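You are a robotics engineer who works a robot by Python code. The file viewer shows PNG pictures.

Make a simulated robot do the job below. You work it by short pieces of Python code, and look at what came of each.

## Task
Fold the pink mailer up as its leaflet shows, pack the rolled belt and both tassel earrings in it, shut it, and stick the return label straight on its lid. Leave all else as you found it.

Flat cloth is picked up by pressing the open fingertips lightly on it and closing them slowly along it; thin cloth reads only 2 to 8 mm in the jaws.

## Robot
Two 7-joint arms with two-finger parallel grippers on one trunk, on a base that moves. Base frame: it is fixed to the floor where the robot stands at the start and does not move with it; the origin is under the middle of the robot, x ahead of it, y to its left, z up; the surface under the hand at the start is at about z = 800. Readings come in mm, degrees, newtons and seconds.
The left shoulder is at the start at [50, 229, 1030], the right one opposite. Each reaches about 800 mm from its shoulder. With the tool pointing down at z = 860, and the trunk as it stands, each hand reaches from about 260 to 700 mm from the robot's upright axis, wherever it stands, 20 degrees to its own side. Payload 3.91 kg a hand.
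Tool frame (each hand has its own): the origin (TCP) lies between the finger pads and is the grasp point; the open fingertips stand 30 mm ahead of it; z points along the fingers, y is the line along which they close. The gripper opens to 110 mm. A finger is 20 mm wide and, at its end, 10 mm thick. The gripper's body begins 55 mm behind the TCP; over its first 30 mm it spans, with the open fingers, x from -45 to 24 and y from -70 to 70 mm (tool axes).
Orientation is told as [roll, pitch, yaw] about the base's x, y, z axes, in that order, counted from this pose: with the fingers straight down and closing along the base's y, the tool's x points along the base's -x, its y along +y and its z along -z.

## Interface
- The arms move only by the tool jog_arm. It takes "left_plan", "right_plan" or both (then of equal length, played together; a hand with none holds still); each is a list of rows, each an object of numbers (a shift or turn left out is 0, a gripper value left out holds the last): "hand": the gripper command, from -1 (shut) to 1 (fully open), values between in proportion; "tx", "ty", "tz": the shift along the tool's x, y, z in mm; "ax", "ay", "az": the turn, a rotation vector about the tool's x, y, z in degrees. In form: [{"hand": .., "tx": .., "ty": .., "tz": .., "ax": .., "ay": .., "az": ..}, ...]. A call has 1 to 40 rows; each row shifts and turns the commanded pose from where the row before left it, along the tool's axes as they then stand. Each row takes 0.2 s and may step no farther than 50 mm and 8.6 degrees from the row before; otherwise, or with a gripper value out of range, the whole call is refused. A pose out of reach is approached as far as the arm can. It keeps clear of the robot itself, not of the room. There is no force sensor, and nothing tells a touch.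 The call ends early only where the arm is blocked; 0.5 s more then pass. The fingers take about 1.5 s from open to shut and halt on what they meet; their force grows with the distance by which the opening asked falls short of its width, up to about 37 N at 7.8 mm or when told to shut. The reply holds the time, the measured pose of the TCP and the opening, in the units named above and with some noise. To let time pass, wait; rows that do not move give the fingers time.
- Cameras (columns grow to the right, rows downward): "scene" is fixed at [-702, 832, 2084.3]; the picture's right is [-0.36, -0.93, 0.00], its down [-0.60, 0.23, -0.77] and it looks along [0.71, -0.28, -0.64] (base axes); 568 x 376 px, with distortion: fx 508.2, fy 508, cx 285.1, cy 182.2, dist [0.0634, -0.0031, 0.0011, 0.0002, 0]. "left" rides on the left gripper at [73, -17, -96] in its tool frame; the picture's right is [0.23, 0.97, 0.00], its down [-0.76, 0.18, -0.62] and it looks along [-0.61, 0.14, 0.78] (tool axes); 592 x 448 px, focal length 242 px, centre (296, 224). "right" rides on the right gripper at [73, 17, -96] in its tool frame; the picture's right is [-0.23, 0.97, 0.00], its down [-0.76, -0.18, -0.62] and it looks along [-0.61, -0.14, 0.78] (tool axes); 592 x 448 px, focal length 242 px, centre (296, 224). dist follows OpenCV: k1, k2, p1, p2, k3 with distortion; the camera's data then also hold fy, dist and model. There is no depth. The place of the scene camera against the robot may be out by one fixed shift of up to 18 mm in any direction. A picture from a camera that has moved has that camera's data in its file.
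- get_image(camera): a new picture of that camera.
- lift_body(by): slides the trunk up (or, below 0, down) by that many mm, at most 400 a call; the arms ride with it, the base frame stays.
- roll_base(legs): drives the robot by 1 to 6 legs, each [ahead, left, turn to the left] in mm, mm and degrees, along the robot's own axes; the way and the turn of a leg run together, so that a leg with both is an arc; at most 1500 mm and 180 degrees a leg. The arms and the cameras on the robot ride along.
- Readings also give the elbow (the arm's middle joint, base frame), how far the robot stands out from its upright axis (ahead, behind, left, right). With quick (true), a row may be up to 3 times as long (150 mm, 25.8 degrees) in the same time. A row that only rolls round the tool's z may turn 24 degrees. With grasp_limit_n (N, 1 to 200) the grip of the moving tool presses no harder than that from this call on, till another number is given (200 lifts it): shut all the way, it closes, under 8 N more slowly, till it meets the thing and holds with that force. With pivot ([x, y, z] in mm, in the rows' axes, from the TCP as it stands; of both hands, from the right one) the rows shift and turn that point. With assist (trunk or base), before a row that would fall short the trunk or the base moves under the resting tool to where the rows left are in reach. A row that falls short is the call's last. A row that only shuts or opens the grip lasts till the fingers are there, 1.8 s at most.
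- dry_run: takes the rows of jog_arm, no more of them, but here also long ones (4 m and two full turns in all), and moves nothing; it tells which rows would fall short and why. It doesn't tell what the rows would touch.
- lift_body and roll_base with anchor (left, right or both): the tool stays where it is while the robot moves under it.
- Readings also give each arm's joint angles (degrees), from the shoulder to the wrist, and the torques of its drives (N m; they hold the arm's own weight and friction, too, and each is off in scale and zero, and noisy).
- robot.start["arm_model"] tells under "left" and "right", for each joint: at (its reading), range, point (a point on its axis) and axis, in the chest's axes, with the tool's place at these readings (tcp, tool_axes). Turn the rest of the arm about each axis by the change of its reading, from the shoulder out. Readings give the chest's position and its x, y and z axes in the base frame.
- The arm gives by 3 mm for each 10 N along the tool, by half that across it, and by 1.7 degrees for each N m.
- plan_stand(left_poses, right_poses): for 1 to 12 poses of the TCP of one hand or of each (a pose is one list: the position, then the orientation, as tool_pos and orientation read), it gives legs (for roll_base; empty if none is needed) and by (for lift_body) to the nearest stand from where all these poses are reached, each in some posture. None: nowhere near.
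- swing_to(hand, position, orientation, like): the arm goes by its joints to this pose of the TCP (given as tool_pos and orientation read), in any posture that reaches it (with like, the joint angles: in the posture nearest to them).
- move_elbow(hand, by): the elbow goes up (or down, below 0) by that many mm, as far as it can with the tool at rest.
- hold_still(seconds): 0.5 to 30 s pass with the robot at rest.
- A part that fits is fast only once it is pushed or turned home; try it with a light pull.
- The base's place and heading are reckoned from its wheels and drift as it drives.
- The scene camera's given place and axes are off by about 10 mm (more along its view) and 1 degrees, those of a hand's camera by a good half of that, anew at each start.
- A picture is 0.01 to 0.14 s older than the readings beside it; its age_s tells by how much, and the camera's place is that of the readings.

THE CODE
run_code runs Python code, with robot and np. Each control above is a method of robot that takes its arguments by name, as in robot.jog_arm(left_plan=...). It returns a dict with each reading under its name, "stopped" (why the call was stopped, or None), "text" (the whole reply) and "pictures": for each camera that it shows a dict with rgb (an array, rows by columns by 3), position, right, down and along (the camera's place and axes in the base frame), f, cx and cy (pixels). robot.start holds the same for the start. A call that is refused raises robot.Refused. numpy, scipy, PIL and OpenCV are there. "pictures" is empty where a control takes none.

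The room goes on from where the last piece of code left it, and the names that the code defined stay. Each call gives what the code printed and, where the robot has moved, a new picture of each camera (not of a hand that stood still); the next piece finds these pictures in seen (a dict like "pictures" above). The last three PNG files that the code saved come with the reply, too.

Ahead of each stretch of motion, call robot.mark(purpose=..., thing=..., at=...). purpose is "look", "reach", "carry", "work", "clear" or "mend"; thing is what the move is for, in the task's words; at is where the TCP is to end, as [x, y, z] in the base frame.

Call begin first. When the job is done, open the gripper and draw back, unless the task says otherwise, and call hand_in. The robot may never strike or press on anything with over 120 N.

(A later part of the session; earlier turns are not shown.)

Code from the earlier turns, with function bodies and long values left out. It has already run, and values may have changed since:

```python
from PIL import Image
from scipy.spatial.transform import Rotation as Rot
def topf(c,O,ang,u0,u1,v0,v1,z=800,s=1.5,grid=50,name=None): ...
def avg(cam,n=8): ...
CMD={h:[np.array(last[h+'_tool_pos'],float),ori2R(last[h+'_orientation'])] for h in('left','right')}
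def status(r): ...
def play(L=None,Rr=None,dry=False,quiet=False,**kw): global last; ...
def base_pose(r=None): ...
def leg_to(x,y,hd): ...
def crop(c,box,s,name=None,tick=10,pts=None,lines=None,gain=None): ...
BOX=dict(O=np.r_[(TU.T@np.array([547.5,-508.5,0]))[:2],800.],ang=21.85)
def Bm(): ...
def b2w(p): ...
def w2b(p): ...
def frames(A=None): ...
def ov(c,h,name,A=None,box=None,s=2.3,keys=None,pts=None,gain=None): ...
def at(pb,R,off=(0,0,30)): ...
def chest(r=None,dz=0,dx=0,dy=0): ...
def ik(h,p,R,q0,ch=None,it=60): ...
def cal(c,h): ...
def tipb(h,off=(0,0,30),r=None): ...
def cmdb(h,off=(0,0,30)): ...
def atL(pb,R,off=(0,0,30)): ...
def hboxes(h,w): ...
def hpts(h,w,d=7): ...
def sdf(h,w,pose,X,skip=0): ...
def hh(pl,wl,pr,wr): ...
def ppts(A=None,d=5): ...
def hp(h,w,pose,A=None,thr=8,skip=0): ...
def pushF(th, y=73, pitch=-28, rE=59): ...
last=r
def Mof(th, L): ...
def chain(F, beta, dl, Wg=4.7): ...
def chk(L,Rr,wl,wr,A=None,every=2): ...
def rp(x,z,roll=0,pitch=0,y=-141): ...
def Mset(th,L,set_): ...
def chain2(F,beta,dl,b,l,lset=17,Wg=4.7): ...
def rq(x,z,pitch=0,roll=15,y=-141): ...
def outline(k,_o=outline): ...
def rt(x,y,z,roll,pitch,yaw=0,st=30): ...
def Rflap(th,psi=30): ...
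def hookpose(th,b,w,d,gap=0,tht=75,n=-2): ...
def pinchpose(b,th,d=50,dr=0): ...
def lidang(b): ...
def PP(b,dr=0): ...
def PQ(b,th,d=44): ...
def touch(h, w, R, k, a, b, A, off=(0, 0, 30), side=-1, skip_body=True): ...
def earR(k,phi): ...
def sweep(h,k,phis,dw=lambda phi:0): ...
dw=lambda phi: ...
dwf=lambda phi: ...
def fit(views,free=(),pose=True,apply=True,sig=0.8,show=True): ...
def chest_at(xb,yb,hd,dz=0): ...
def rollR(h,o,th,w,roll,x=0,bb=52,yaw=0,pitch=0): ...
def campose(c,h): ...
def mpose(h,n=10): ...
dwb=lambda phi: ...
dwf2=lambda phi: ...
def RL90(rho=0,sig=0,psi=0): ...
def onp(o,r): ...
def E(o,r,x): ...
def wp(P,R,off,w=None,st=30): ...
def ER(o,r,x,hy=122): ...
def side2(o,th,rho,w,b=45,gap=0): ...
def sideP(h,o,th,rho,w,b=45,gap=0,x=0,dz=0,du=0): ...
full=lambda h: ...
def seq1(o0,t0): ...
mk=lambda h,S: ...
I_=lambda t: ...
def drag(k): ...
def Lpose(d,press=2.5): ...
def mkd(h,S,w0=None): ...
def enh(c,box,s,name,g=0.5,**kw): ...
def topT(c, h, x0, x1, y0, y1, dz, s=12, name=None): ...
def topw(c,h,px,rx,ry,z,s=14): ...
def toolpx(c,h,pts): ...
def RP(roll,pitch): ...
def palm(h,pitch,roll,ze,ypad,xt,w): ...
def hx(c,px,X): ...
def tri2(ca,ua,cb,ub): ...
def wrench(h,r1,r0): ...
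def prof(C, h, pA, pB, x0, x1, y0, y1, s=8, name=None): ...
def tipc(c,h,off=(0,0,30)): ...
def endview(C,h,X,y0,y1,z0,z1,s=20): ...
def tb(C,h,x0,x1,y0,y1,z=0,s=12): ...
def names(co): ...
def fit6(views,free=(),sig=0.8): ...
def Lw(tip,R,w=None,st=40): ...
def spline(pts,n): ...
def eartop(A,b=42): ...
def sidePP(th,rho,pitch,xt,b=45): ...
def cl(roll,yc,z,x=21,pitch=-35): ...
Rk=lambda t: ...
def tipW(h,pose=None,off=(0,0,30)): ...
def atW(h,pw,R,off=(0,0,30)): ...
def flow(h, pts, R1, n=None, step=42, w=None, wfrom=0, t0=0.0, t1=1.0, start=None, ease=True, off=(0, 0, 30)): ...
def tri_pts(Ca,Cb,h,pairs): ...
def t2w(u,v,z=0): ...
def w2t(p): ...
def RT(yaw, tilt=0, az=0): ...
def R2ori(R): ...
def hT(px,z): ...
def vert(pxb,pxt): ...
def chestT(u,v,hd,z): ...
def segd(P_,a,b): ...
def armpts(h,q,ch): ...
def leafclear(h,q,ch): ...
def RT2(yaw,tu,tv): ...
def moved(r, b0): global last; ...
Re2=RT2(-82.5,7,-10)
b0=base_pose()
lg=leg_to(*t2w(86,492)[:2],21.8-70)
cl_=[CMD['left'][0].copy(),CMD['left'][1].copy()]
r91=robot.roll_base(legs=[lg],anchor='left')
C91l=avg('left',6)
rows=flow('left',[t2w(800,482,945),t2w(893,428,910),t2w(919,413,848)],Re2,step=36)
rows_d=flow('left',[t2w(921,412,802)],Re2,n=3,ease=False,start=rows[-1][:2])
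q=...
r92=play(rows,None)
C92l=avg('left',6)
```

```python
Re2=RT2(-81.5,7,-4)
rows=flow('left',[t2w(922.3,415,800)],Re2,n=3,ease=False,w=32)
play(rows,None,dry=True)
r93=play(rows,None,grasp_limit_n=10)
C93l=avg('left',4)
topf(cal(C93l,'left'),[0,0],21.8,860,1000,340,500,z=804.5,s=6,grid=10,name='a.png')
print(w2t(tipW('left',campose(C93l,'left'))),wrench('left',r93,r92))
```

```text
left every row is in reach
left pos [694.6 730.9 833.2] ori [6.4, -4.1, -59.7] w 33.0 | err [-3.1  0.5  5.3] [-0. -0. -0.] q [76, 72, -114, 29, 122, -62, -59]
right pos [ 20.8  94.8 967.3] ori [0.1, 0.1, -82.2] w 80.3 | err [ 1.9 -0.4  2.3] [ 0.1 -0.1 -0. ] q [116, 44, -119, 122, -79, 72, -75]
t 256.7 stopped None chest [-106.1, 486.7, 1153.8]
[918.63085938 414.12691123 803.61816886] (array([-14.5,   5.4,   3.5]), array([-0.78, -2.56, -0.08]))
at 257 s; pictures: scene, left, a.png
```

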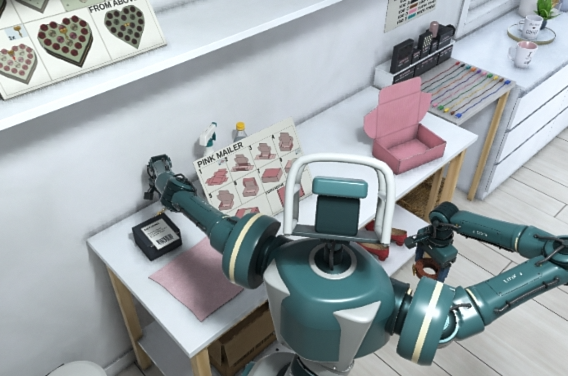

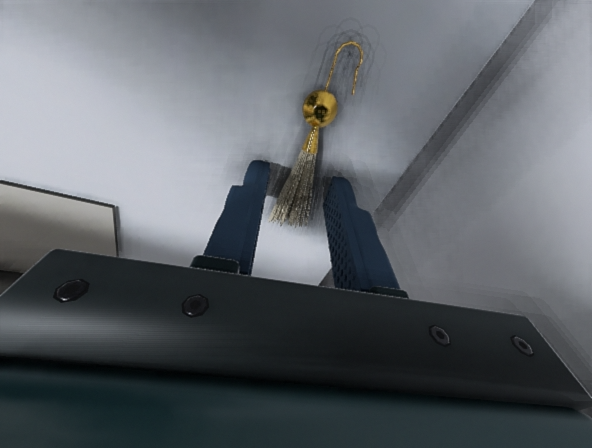

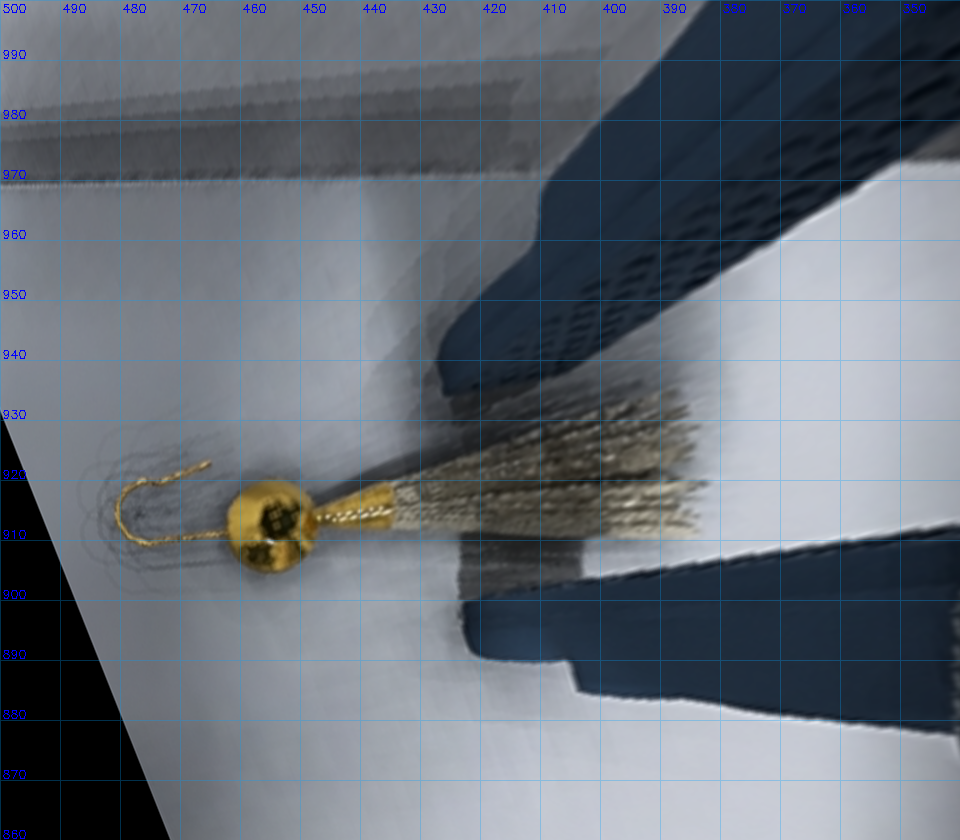

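```python
pq=atW('left',t2w(922.5,415,798.5),Re2)
robot.mark(purpose='reach',thing='second tassel earring: grasp it',at=pq.tolist())
r94=play([(pq,Re2,-1)],None,grasp_limit_n=10)
Re2b=RT2(-81.5,7,-8)
rows=flow('left',[t2w(919,415,840),t2w(912,420,885)],Re2b,n=3,ease=False)
robot.mark(purpose='carry',thing='second tassel earring',at=rows[-1][0].tolist())
r95=play(rows,None)
C94l=avg('left',4); crop(C94l,(220,0,420,280),3.5,'a.png',tick=20)
```

```text
left pos [694.5 730.2 832.2] ori [6.4, -4.4, -59.8] w 18.9 | err [-3.4 -0.3  5.8] [-0.3 -0.2 -0.1] q [76, 72, -114, 28, 123, -61, -60]
right pos [ 20.9  94.9 967.3] ori [0.0, 0.1, -82.2] w 80.3 | err [ 2.  -0.3  2.3] [0.1 0.  0. ] q [116, 44, -119, 122, -79, 72, -75]
t 257.9 stopped None chest [-106.0, 486.8, 1153.8]
left pos [681.3 732.9 917.9] ori [5.8, -8.2, -59.8] w 0.4 | err [-4.2 -0.3  5.1] [-0.1 -0.1 -0.2] q [96, 86, -109, 48, 102, -71, -50]
right pos [ 21.1  95.  967.3] ori [0.0, 0.1, -82.2] w 80.3 | err [ 2.2 -0.2  2.3] [0.1 0.  0. ] q [116, 44, -119, 122, -79, 72, -75]
t 259.0 stopped None chest [-105.8, 486.9, 1153.8]
at 259 s; pictures: scene, left, a.png
```

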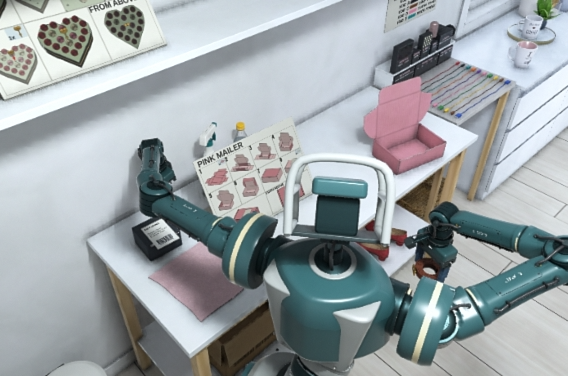

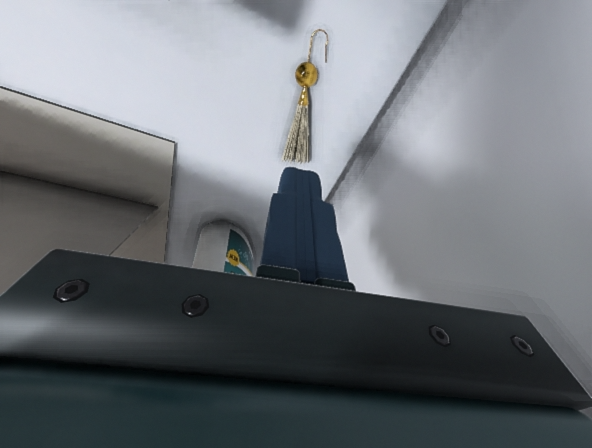

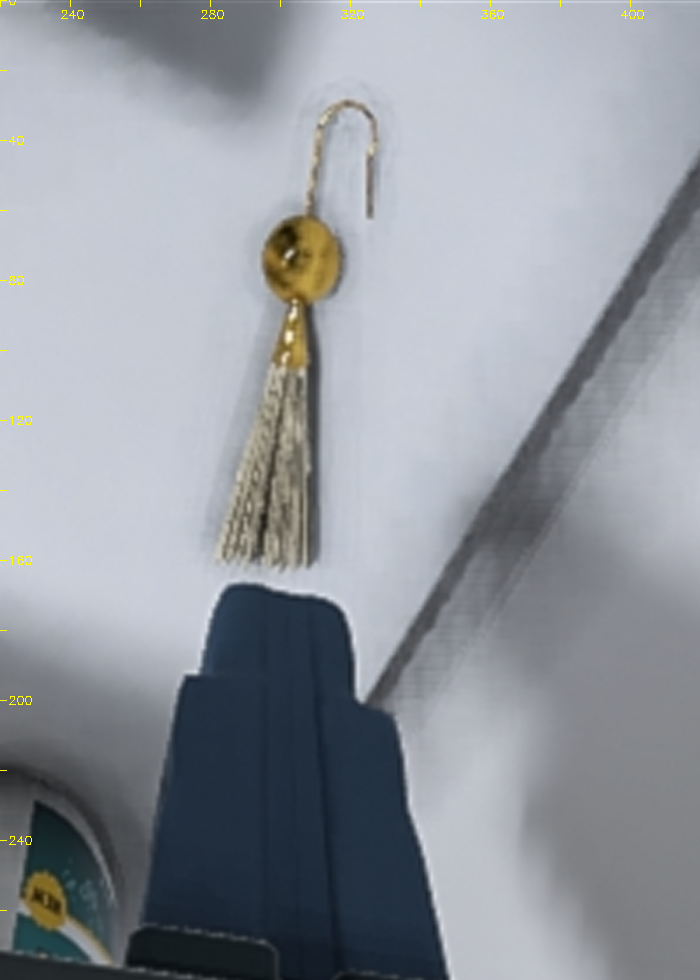

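```python
Cl=cal(C94l,'left')
topf(Cl,[0,0],21.8,860,1000,340,500,z=804.5,s=6,grid=10,name='a.png')
print(w2t(tipW('left',campose(C94l,'left'))),w2t(Cl['position']))
# side-ish view of the earring from the earlier picture
crop(C91l,(380,155,450,225),12,'b.png',tick=10)
crop(C93l,(255,30,385,240),5,'c.png',tick=10)
```

```text
[908.18385592 421.52056786 890.54833272] [868.35082606 498.0554603  994.89289146]
at 259 s; pictures: a.png, b.png, c.png
```

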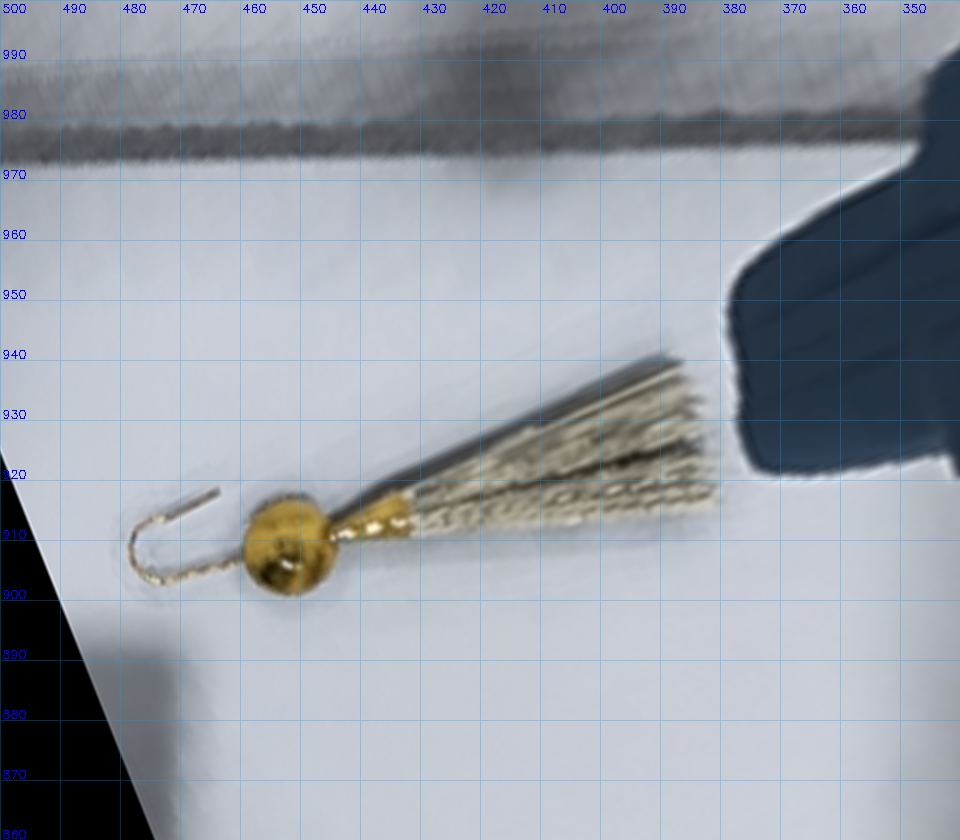

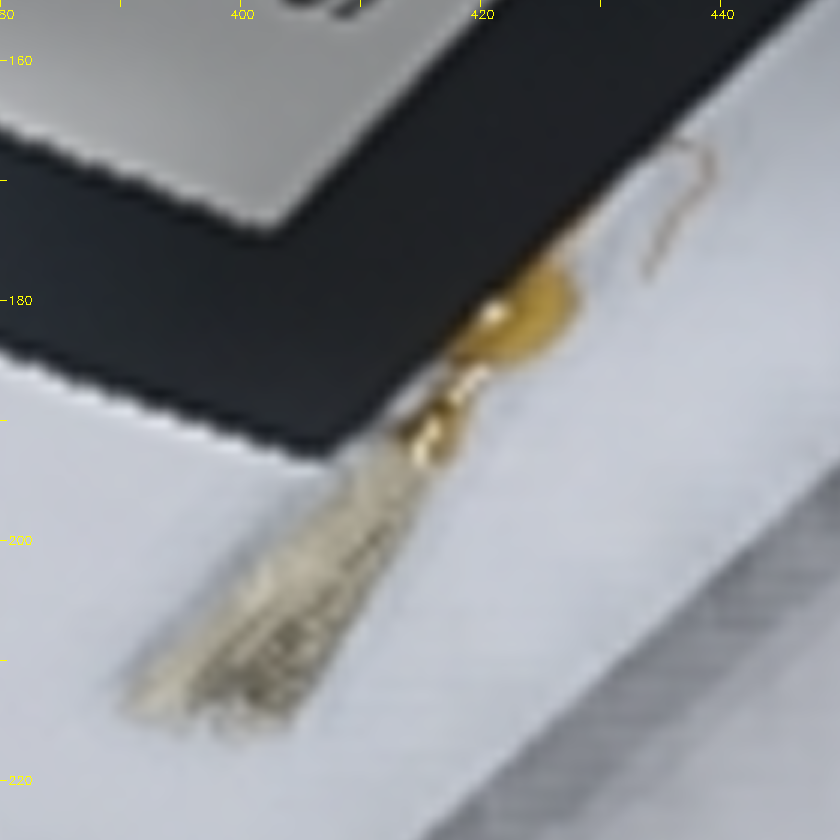

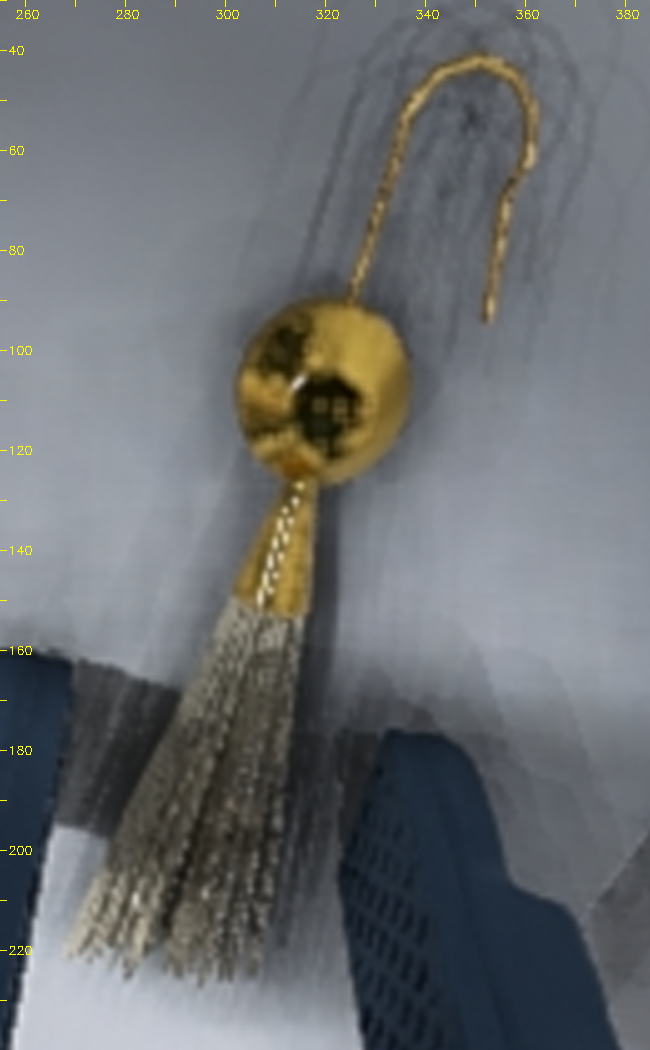

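```python
Re2=RT2(-84,4,-3)
rows=flow('left',[t2w(920.5,419,835),t2w(921.5,419,795.5)],Re2,n=4,w=34)
play(rows,None,dry=True)
robot.mark(purpose='mend',thing='second tassel earring: grip it anew',at=rows[-1][0].tolist())
r96=play(rows,None,grasp_limit_n=10)
C95l=avg('left',5)
topf(cal(C95l,'left'),[0,0],21.8,860,1000,340,500,z=804.5,s=6,grid=10,name='a.png')
print(w2t(tipW('left',campose(C95l,'left'))),wrench('left',r96,r93))
```

```text
left every row is in reach
left pos [694.  734.1 832.1] ori [3.7, -3.3, -62.5] w 33.6 | err [-3.  -0.   8.5] [-0.4 -0.2 -0.3] q [68, 64, -107, 12, 127, -70, -71]
right pos [ 20.7  94.  968.8] ori [0.1, 0.1, -82.2] w 80.3 | err [ 1.8 -1.2  3.8] [ 0.1 -0.1 -0. ] q [116, 44, -119, 122, -79, 72, -75]
t 260.2 stopped None chest [-106.8, 486.2, 1153.3]
[917.87506918 419.06515032 802.96998845] (array([-59.1,  -2.2,   7.3]), array([  0.62, -10.73,   0.41]))
at 260 s; pictures: scene, left, a.png
```

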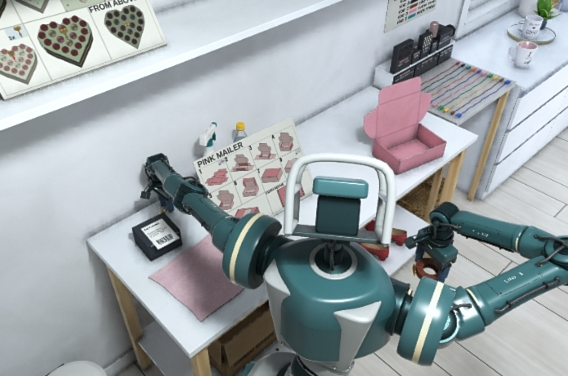

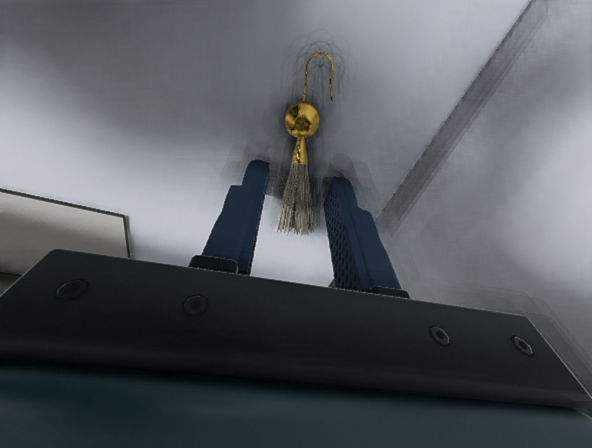

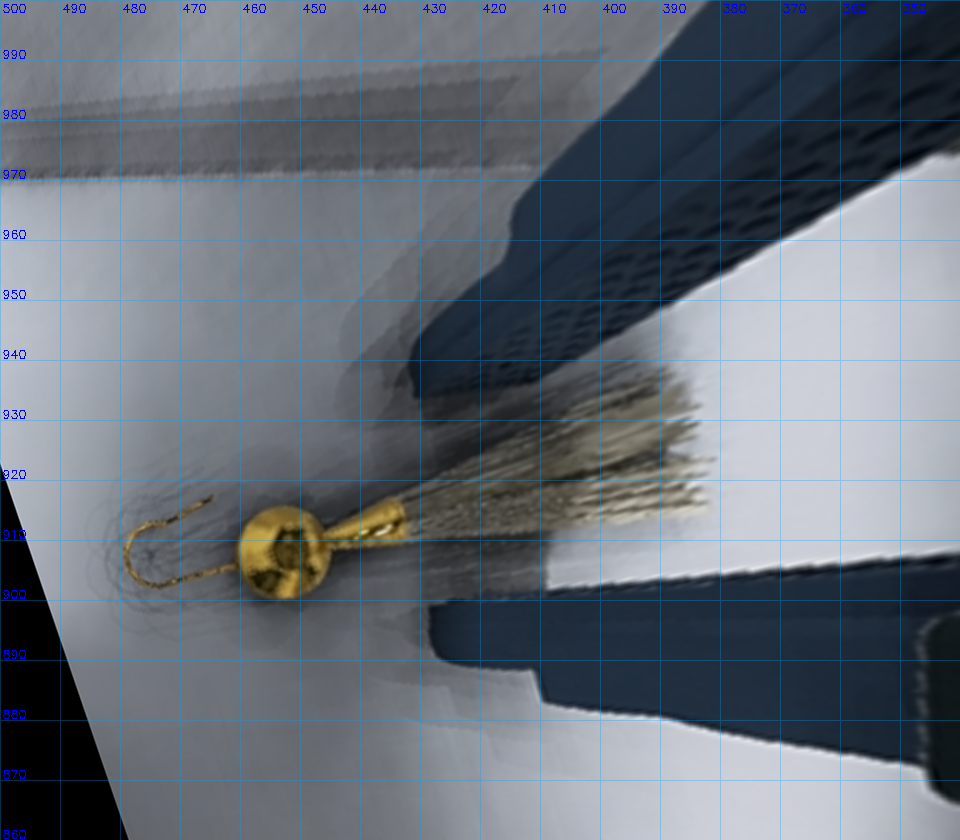

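```python
r97=play([(CMD['left'][0],Re2,-1)],None,grasp_limit_n=13)
C96l=avg('left',3)
rows=[(atW('left',t2w(921,419,z_),Re2),Re2,None) for z_ in(803,815)]
robot.mark(purpose='carry',thing='second tassel earring',at=rows[-1][0].tolist())
r98=play(rows,None)
C97l=avg('left',3)
Image.fromarray(np.hstack([crop(C,(240,20,380,260),4,None,tick=20) for C in(C96l,C97l)])).save('a.png')
```

```text
left pos [690.8 732.7 831.1] ori [3.1, -2.9, -62.6] w 16.6 | err [-6.2 -1.4  7.5] [-0.3  0.5 -0.4] q [68, 64, -107, 12, 126, -70, -71]
right pos [ 20.3  93.8 968.7] ori [0.1, 0.1, -82.2] w 80.3 | err [ 1.4 -1.4  3.7] [ 0.1 -0.1 -0. ] q [116, 44, -119, 122, -79, 72, -75]
t 262.1 stopped None chest [-107.2, 485.9, 1153.2]
left pos [694.  734.1 847.7] ori [3.7, -3.0, -62.3] w 16.1 | err [-2.6  0.2  4.6] [-0.1 -0.1 -0.1] q [75, 69, -108, 21, 121, -69, -66]
right pos [ 22.5  94.2 969.1] ori [0.0, 0.1, -82.2] w 80.3 | err [ 3.6 -1.   4.1] [0.1 0.  0. ] q [116, 44, -119, 122, -79, 72, -75]
t 263.0 stopped None chest [-106.2, 486.5, 1154.1]
at 263 s; pictures: scene, left, a.png
```

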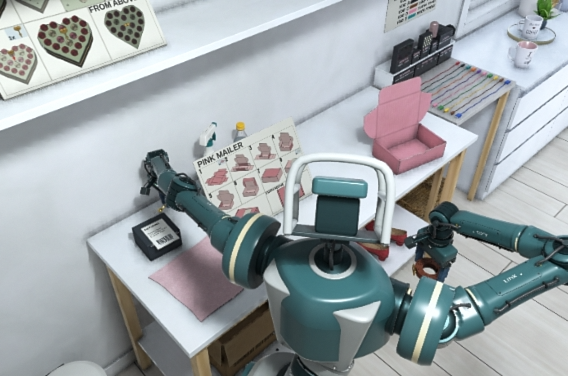

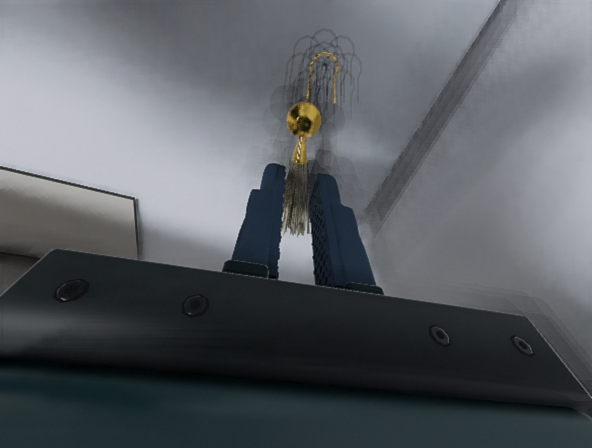

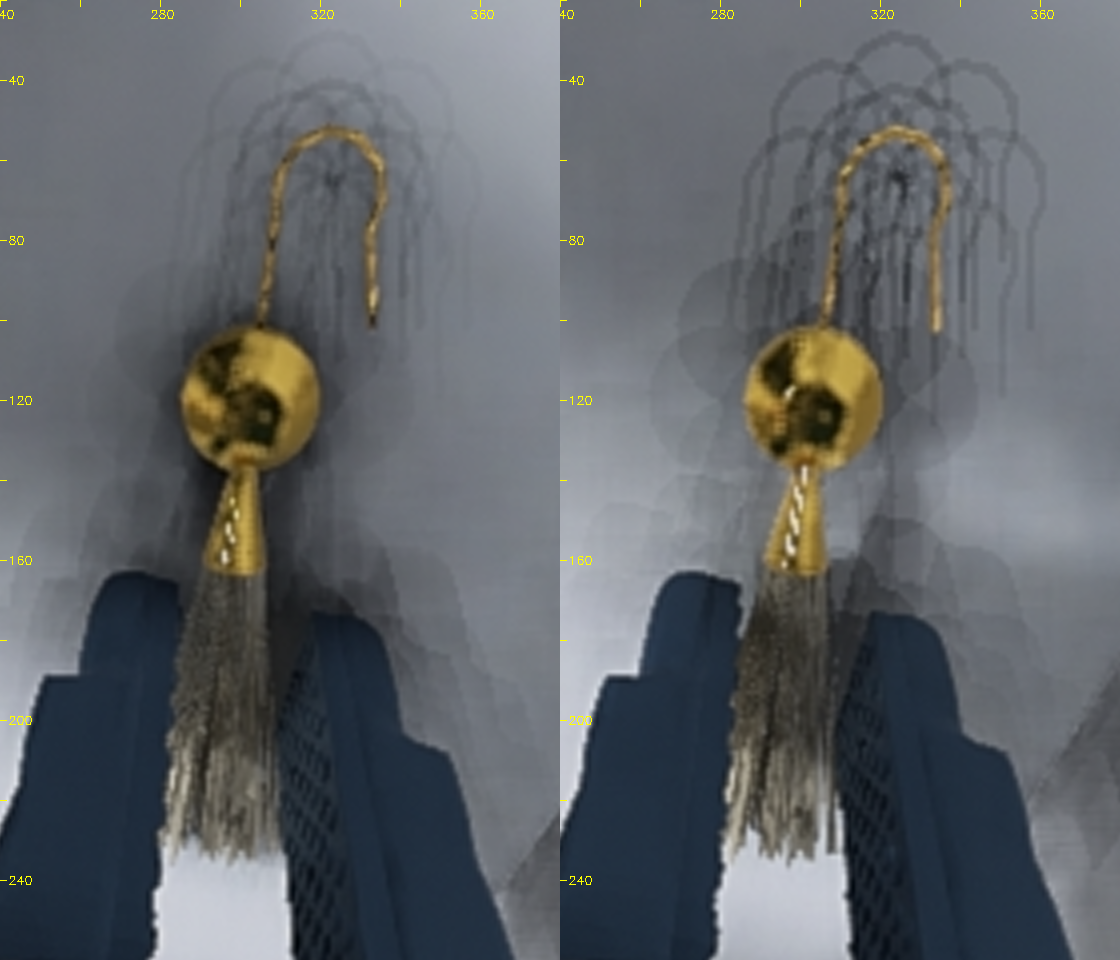

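```python
print(outline('dL')); print(outline('t')); print(outline('lid'))
for k in('lid','dL','dR','t'): print(k,[np.round(x,2).tolist() for x in frames({'b':85,'lid':5,'dL':0,'dR':0,'t':0})[k]])
def flapP(h,delta,phi,a=102,d=42,b=85.3,cam=1,extra=0):
    # fingers along the crease, pads on both faces of the dust flap; delta: lid's lean towards the robot
    k='dL' if h=='left' else 'dR'; O,u,v,n=frames({'b':b,'lid':delta+90-b,k:phi})[k]
    Pp=O+a*u+d*v-1*n; z=-u; x=cam*v; R=Bm()@np.c_[x,np.cross(z,x),z]
    if extra: R=R@Rot.from_euler('z',extra,degrees=True).as_matrix()
    return (atL if h=='left' else at)(Pp,R),R
def tuckP(delta,tau,d=30,y=86,b=85.3):
    O,u,v,n=frames({'b':b,'lid':delta+90-b,'t':tau})['t']; Pp=O+y*u+d*v-1*n; z=-u; x=-v; R=Bm()@np.c_[x,np.cross(z,x),z]
    return atL(Pp,R),R
qR=np.array([110,40,-118,110,-85,75,-100.]); qL=np.array([100,40,-115,105,95,-70,60.])
for xb,yb,hd in((-450,-15,0),(-440,-30,12),(-440,-80,12),(-430,-100,20)):
    o_=b2w([xb,yb,0]); ch=(np.r_[o_[:2],1150],Rot.from_euler('z',BOX['ang']+hd,degrees=True).as_matrix()); print((xb,yb,hd),w2t(o_).round(0))
    q=qR
    for de,ph in((50,100),(0,100),(-5,50),(-8,20),(-8,0)):
        q,e,el=ik('right',*flapP('right',de,ph),q,ch); print('  R',de,ph,q.round().astype(int),round(e,1))
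    q=qL
    for de,ph in((50,100),(0,100),(-8,0)):
        q,e,el=ik('left',*flapP('left',de,ph),q,ch); print('  L',de,ph,q.round().astype(int),round(e,1))
    q=np.array([70,60,-92,86,148,-58,-6.])
    for de,ta in((72,96),(55,96),(50,45),(50,0)):
        q,e,el=ik('left',*tuckP(de,ta),q,ch); print('  T',de,ta,q.round().astype(int),round(e,1),el.round(0))
```

```text
[(1, 0), (140.5, 0), (119, 63.5), (65, 63.5), (41, 50), (18, 31), (6, 15)]
[(-105, 0), (105, 0), (104, 51), (99, 62), (88, 66.0), (-88, 66.0), (-99, 62), (-104, 51)]
[(-109, 0), (109, 0), (109, 147.5), (-109, 147.5)]
lid [[81.65, 0.0, 71.43], [0.0, 1.0, 0.0], [-0.0, 0.0, 1.0], [-1.0, 0.0, -0.0]]
dL [[81.65, 109.0, 71.43], [-0.0, 0.0, 1.0], [0.0, 1.0, 0.0], [-1.0, 0.0, -0.0]]
dR [[81.65, -109.0, 71.43], [-0.0, 0.0, 1.0], [-0.0, -1.0, 0.0], [-1.0, 0.0, -0.0]]
t [[81.65, 0.0, 218.93], [0.0, 1.0, 0.0], [-0.0, 0.0, 1.0], [-1.0, 0.0, -0.0]]
(-450, -15, 0) [  75. -414.  803.]
  R 50 100 [ 102   23 -125  135 -150   87  -45] 0.0
  R 0 100 [ 107   25 -105   89  -75   83 -109] 0.0
  R -5 50 [ 100   27  -96   80  -77   93 -167] 0.0
  R -8 20 [  91   23  -82   70  -86  103 -172] 107.5
  R -8 0 [  90   22  -82   65  -88  103 -172] 188.6
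  L 50 100 [  77   41 -103  138   18  -93  111] 0.0
  L 0 100 [101  31 -97  91  99 -89  70] 0.0
  L -8 0 [ 100   26 -100   67  105  -95  -50] 0.0
  T 72 96 [  7  40 -22  97 130 -69 101] 0.0 [-350.  406.  108.]
  T 55 96 [  9  37 -16 101 126 -71 128] 0.0 [-341.  396.  102.]
  T 50 45 [ 27  60 -46 107 154 -53 168] 0.0 [-310.  474.  202.]
  T 50 0 [ 67  65 -92 104 164 -54 172] 169.7 [-263.  486.  287.]
(-440, -30, 12) [  81. -431.  803.]
  R 50 100 [ 102   29 -129  143 -149   97  -35] 0.0
  R 0 100 [ 108   41 -105  103  -77   85  -99] 0.0
  R -5 50 [ 103   45  -99   96  -76   91 -157] 0.0
  R -8 20 [  88   43  -79   88  -85  104 -172] 69.9
  R -8 0 [  87   41  -78   84  -87  105 -172] 149.2
  L 50 100 [  78   32 -102  132   20  -86  105] 0.0
  L 0 100 [100  16 -96  81 100 -89  62] 0.0
  L -8 0 [ 98   7 -98  50 104 -97 -60] 0.0
  T 72 96 [ 22  32 -36  88 129 -74 101] 0.0 [-358.  381.  104.]
  T 55 96 [ 23  30 -30  92 125 -75 127] 0.0 [-347.  374.  103.]
  T 50 45 [ 45  48 -63  98 154 -58 169] 0.0 [-324.  452.  197.]
  T 50 0 [ 74  49 -99  94 164 -60 172] 178.8 [-279.  464.  285.]
(-440, -80, 12) [  70. -480.  803.]
  R 50 100 [ 106   16 -128  136 -139   94  -28] 0.0
  R 0 100 [ 108   32 -105   98  -76   83  -95] 0.0
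  R -5 50 [ 103   36  -99   92  -75   90 -153] 0.0
  R -8 20 [  89   35  -80   84  -85  103 -172] 56.3
  R -8 0 [  88   34  -78   80  -87  104 -172] 136.0
  L 50 100 [  76   43 -100  135   18  -80   99] 0.0
  L 0 100 [100  23 -96  83  99 -89  58] 0.0
  L -8 0 [ 98  13 -99  51 104 -97 -64] 0.0
  T 72 96 [ 22  35 -31  84 131 -81 100] 0.0 [-364.  344.  112.]
  T 55 96 [ 23  33 -25  88 128 -82 125] 0.0 [-354.  338.  111.]
  T 50 45 [ 42  51 -57  94 154 -67 169] 0.0 [-342.  411.  200.]
  T 50 0 [  75   53 -100   90  164  -68  172] 177.0 [-297.  425.  292.]
(-430, -100, 20) [  76. -501.  803.]
  R 50 100 [ 108   14 -131  140 -133   97  -18] 0.0
  R 0 100 [ 109   41 -105  106  -77   84  -88] 0.0
  R -5 50 [ 105   46 -101  101  -75   89 -146] 0.0
  R -8 20 [  90   46  -82   94  -82  101 -172] 30.8
  R -8 0 [  85   45  -76   90  -86  104 -172] 109.1
  L 50 100 [ 76  39 -99 131  20 -74  94] 0.0
  L 0 100 [ 99  14 -96  77 100 -89  52] 0.0
  L -8 0 [ 96   1 -96  38 101 -99 -73] 0.0
  T 72 96 [ 30  29 -38  76 130 -86  99] 0.0 [-365.  317.  116.]
  T 55 96 [ 32  28 -34  80 128 -86 124] 0.0 [-356.  315.  119.]
  T 50 45 [ 50  43 -63  86 153 -72 170] 0.0 [-351.  382.  198.]
  T 50 0 [  77   43 -102   81  164  -74  172] 178.1 [-308.  396.  290.]
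at 263 s; pictures: none, as the robot has not moved
```

```python
def tuckP(delta,tau,d=34,y=86,b=85.3,ob=12):
    O,u,v,n=frames({'b':b,'lid':delta+90-b,'t':tau})['t']; Pp=O+y*u+d*v-1*n; c,s=np.cos(np.radians(ob)),np.sin(np.radians(ob))
    z=-u*c+v*s; x=v*c+u*s; R=Bm()@np.c_[x,np.cross(z,x),z]
    return atL(Pp,R),R
for xb,yb,hd in((-480,-25,5),(-480,-60,12),(-470,-40,12)):
    o_=b2w([xb,yb,0]); ch=(np.r_[o_[:2],1150],Rot.from_euler('z',BOX['ang']+hd,degrees=True).as_matrix()); print((xb,yb,hd),w2t(o_).round(0))
    q=qR
    for de,ph in((55,100),(0,100),(-5,50),(-8,35)):
        q,e,el=ik('right',*flapP('right',de,ph,104,44),q,ch); print('  R',de,ph,q.round().astype(int),round(e,1))
    q=qL
    for de,ph in((-8,0),(0,100),(55,100)):
        q,e,el=ik('left',*flapP('left',de,ph,104,44),q,ch); print('  L',de,ph,q.round().astype(int),round(e,1))
    q=np.array([70,60,-92,86,148,-58,-6.])
    for de,ta in((55,0),(55,50),(55,96),(71,96)):
        q,e,el=ik('left',*tuckP(de,ta),q,ch); print('  T',de,ta,q.round().astype(int),round(e,1),el.round(0))
rows=flow('left',[t2w(914,422,865),t2w(880,440,912),t2w(780,470,925),t2w(640,430,925),t2w(530,270,925)],RT(-75),step=40,t0=0.3)
q=np.array(last['left_joint angles'])
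for w_ in rows:
    q,e,el=ik('left',w_[0],w_[1],q); print(w2t(tipW('left',w_[:2])).round(0),round(e,1),round(leafclear('left',q,chest())))
play(rows,None,dry=True)
```

```text
(-480, -25, 5) [  43. -417.  803.]
  R 55 100 [ 100   25 -129  133 -156   91  -40] 0.0
  R 0 100 [ 106   28 -105   86  -75   84 -110] 0.0
  R -5 50 [ 100   30  -96   77  -77   93 -168] 0.0
  R -8 35 [  92   27  -84   69  -85  103 -172] 53.1
  L -8 0 [  99   11 -101   44  106  -97  -63] 0.0
  L 0 100 [ 103   21 -102   78  104  -86   60] 0.0
  L 55 100 [  72   38 -101  131   10  -87  106] 0.0
  T 55 0 [ 26  28 -22  86 130 -86  45] 0.0 [-322.  356.  106.]
  T 55 50 [ 27  27 -20  87 120 -91  -1] 0.0 [-320.  353.  105.]
  T 55 96 [ 26  28 -20  89 113 -86 -45] 0.0 [-324.  359.  106.]
  T 71 96 [ 20  28 -19  90 109 -83 -65] 0.0 [-350.  357.   93.]
(-480, -60, 12) [  36. -452.  803.]
  R 55 100 [ 102   22 -131  134 -151   95  -32] 0.0
  R 0 100 [ 107   33 -105   91  -76   85 -103] 0.0
  R -5 50 [ 101   36  -98   83  -76   92 -161] 0.0
  R -8 35 [  93   35  -86   76  -82  101 -172] 28.7
  L -8 0 [  96   -4  -97   20  101 -100  -78] 0.1
  L 0 100 [ 102   14 -100   70  103  -87   52] 0.0
  L 55 100 [ 72  38 -99 128  11 -78 100] 0.0
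  T 55 0 [ 35  23 -27  75 131 -93  43] 0.0 [-328.  324.  120.]
  T 55 50 [ 36  25 -29  76 124 -95  -6] 0.0 [-326.  331.  126.]
  T 55 96 [ 35  26 -29  79 116 -89 -50] 0.0 [-331.  336.  126.]
  T 71 96 [ 29  27 -28  80 113 -86 -69] 0.0 [-355.  334.  110.]
(-470, -40, 12) [  50. -434.  803.]
  R 55 100 [ 102   25 -133  138 -154   96  -32] 0.0
  R 0 100 [ 107   37 -105   95  -77   85 -103] 0.0
  R -5 50 [ 102   40  -98   88  -77   92 -161] 0.0
  R -8 35 [  93   39  -86   81  -82  101 -172] 27.1
  L -8 0 [  97   -1 -100   31  105  -98  -71] 0.0
  L 0 100 [ 103   13 -101   72  104  -86   56] 0.0
  L 55 100 [  73   34 -101  128   10  -82  103] 0.0
  T 55 0 [ 32  23 -28  80 130 -90  44] 0.0 [-326.  340.  112.]
  T 55 50 [ 33  24 -28  81 122 -92  -4] 0.0 [-324.  343.  116.]
  T 55 96 [ 33  25 -29  83 114 -87 -47] 0.0 [-328.  348.  116.]
  T 71 96 [ 27  25 -28  84 111 -84 -67] 0.0 [-353.  346.  101.]
[920. 419. 834.] 0.0 111
[912. 423. 870.] 0.0 124
[893. 433. 901.] 0.0 126
[864. 447. 920.] 0.0 119
[829. 460. 926.] 0.0 118
[793. 468. 926.] 0.0 122
[755. 471. 924.] 0.0 120
[718. 466. 924.] 0.0 114
[682. 454. 924.] 0.0 111
[649. 436. 925.] 0.0 111
[620. 413. 925.] 0.0 116
[595. 385. 926.] 0.0 124
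[574. 353. 926.] 0.0 139
[555. 321. 925.] 0.0 158
[538. 287. 925.] 0.0 182
[530. 270. 925.] 0.0 195
left every row is in reach
at 263 s; pictures: scene
```

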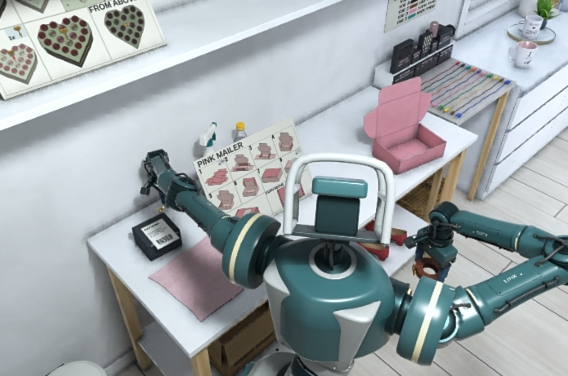

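```python
robot.mark(purpose='carry',thing='second tassel earring',at=rows[-1][0].tolist())
r99=play(rows,None)
C98l=avg('left',3)
Image.fromarray(np.hstack([crop(C,(240,20,380,260),4,None,tick=20) for C in(C97l,C98l)])).save('a.png')
o_=b2w([-470,-40,0]); lg=leg_to(o_[0],o_[1],BOX['ang']+12); print(lg)
b0=base_pose()
for f_ in np.linspace(0,1,6):
    th=np.radians(lg[2]*f_)+1e-9; V=np.array([[np.sin(th),-(1-np.cos(th))],[1-np.cos(th),np.sin(th)]])/th
    a_=np.radians(b0[2]); Rb0=np.array([[np.cos(a_),-np.sin(a_)],[np.sin(a_),np.cos(a_)]]); pos=b0[:2]+Rb0@V@np.array(lg[:2])*f_
    Rz=Rot.from_euler('z',lg[2]*f_,degrees=True).as_matrix(); g=lambda p:w2t(Rz@(np.array(p)-np.r_[b0[:2],0])+np.r_[pos,0]).round(0)
    print(w2t(pos).round(0),'L',g(tipW('left')),'R',g(tipW('right')),'Lel',g(last['left_elbow']),'Rel',g(last['right_elbow']))
```

```text
left pos [387.3 448.5 957.9] ori [0.1, -0.3, -53.7] w 16.1 | err [-4.  -1.5  4.7] [-0.2 -0.3 -0.5] q [106, 79, -109, 123, 90, -85, 37]
right pos [ 22.3  94.4 968.9] ori [0.0, 0.1, -82.2] w 80.3 | err [ 3.4 -0.8  3.9] [0.1 0.  0. ] q [116, 44, -119, 122, -80, 72, -75]
t 266.7 stopped None chest [-105.9, 486.2, 1156.1]
[538.1664721654498, -827.5329774680981, 69.28985486085568]
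[ 82. 493.   0.] L [530. 270. 925.] R [ 53.  81. 935.] Lel [ 622.  559. 1172.] Rel [-230.   94. 1248.]
[-15. 322.   0.] L [473. 213. 925.] R [ 55. -85. 935.] Lel [ 493.  515. 1172.] Rel [-223. -140. 1248.]
[-69. 133.   0.] L [431. 143. 925.] R [  96. -245.  935.] Lel [ 378.  442. 1172.] Rel [-161. -366. 1248.]
[-76. -64.   0.] L [407.  66. 925.] R [ 175. -392.  935.] Lel [ 285.  343. 1172.] Rel [ -45. -570. 1248.]
[ -36. -257.    0.] L [402. -15. 925.] R [ 287. -515.  935.] Lel [ 217.  225. 1172.] Rel [ 115. -741. 1248.]
[  50. -434.    0.] L [417. -94. 925.] R [ 425. -607.  935.] Lel [ 180.   94. 1172.] Rel [ 312. -868. 1248.]
at 267 s; pictures: scene, left, a.png
```

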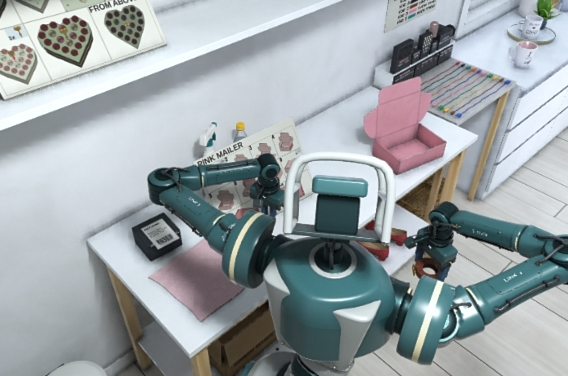

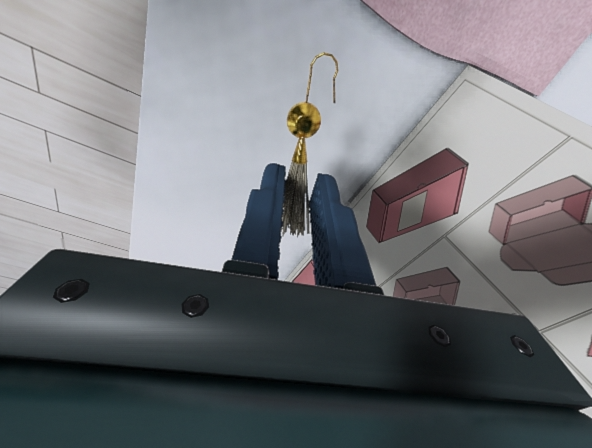

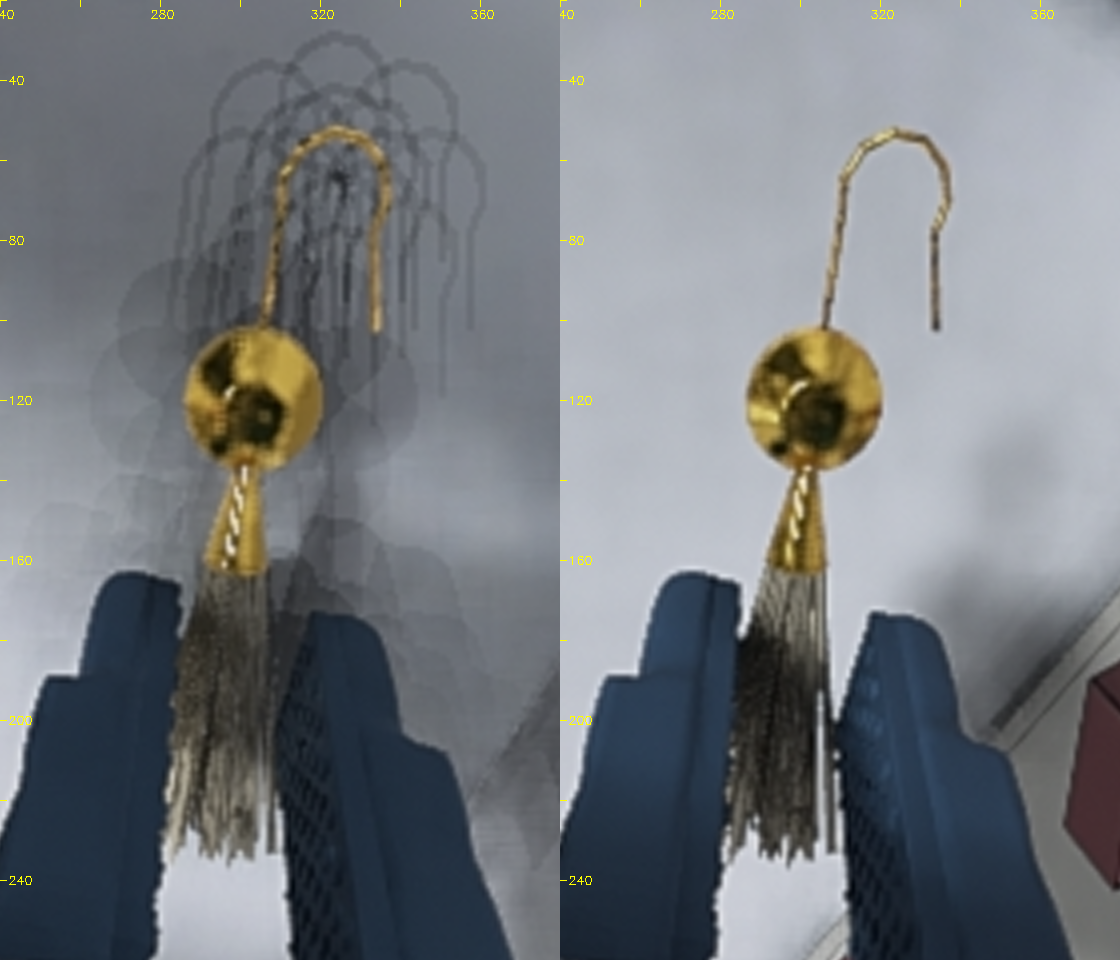

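```python
robot.mark(purpose='carry',thing='rolled belt and second tassel earring',at=t2w(425,-607,965).tolist())
r100=robot.roll_base(legs=[lg]); moved(r100,b0); status(r100); print(base_pose(),w2b(np.r_[base_pose()[:2],0]))
C99l=avg('left',5); C99r=avg('right',5); S99=avg('scene',5)
ov(C99l,'left','a.png'); ov(C99r,'right','b.png')
```

```text
left pos [398.2  27.4 958.7] ori [0.1, -0.2, 15.4] w 16.1 | err [-0.7 -7.7  5.5] [ 0.1 -0.2 -0.1] q [106, 79, -109, 123, 90, -85, 38]
right pos [ 597.2 -442.   968.6] ori [0.2, 0.0, -13.3] w 80.3 | err [ 3.  -1.3  3.6] [ 0.2 -0.   0.2] q [116, 44, -119, 122, -80, 72, -75]
t 274.4 stopped None chest [183.7, -419.4, 1156.1]
[ 182.  -414.9   20.8] [-499.88523767  -65.66471284 -803.38559049]
at 274 s; pictures: scene, right, left, a.png, b.png
```

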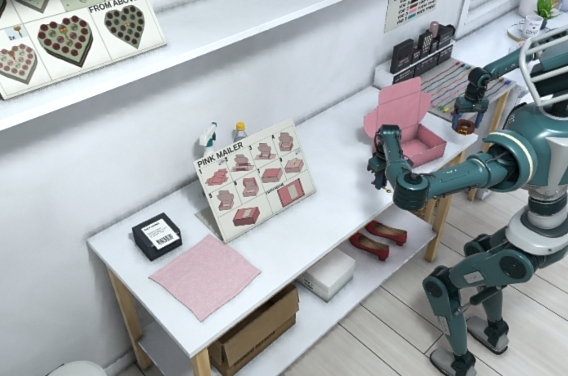

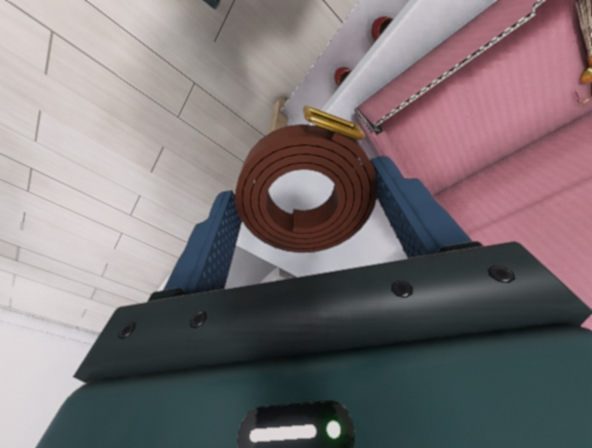

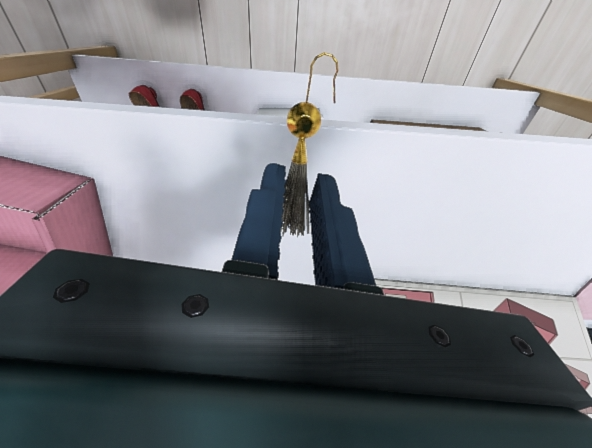

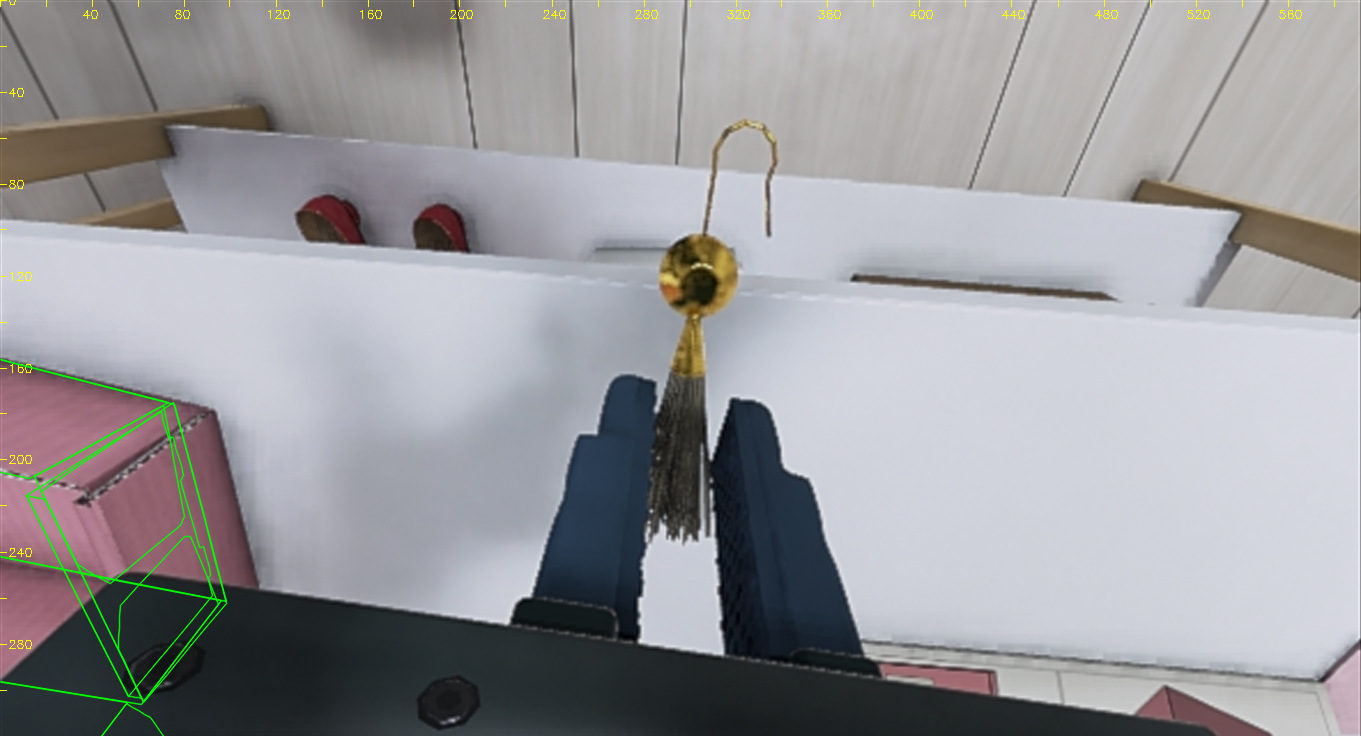

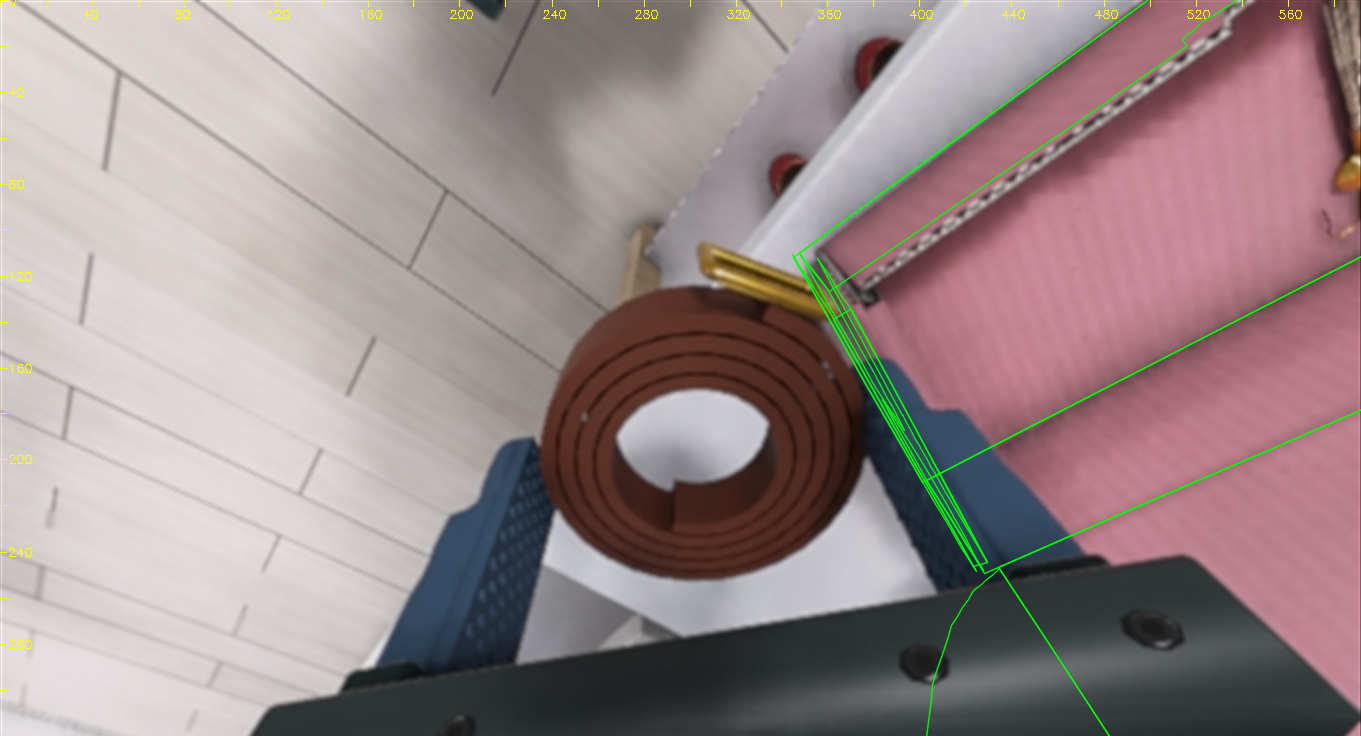

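```python
for h,C in(('left',C99l),('right',C99r)): CMD[h]=list(campose(C,h))
enh(C99l,(0,150,130,270),8,'a.png',g=0.8); enh(C99r,(340,0,592,240),4.5,'b.png',g=0.8)
```

```text
at 274 s; pictures: a.png, b.png
```

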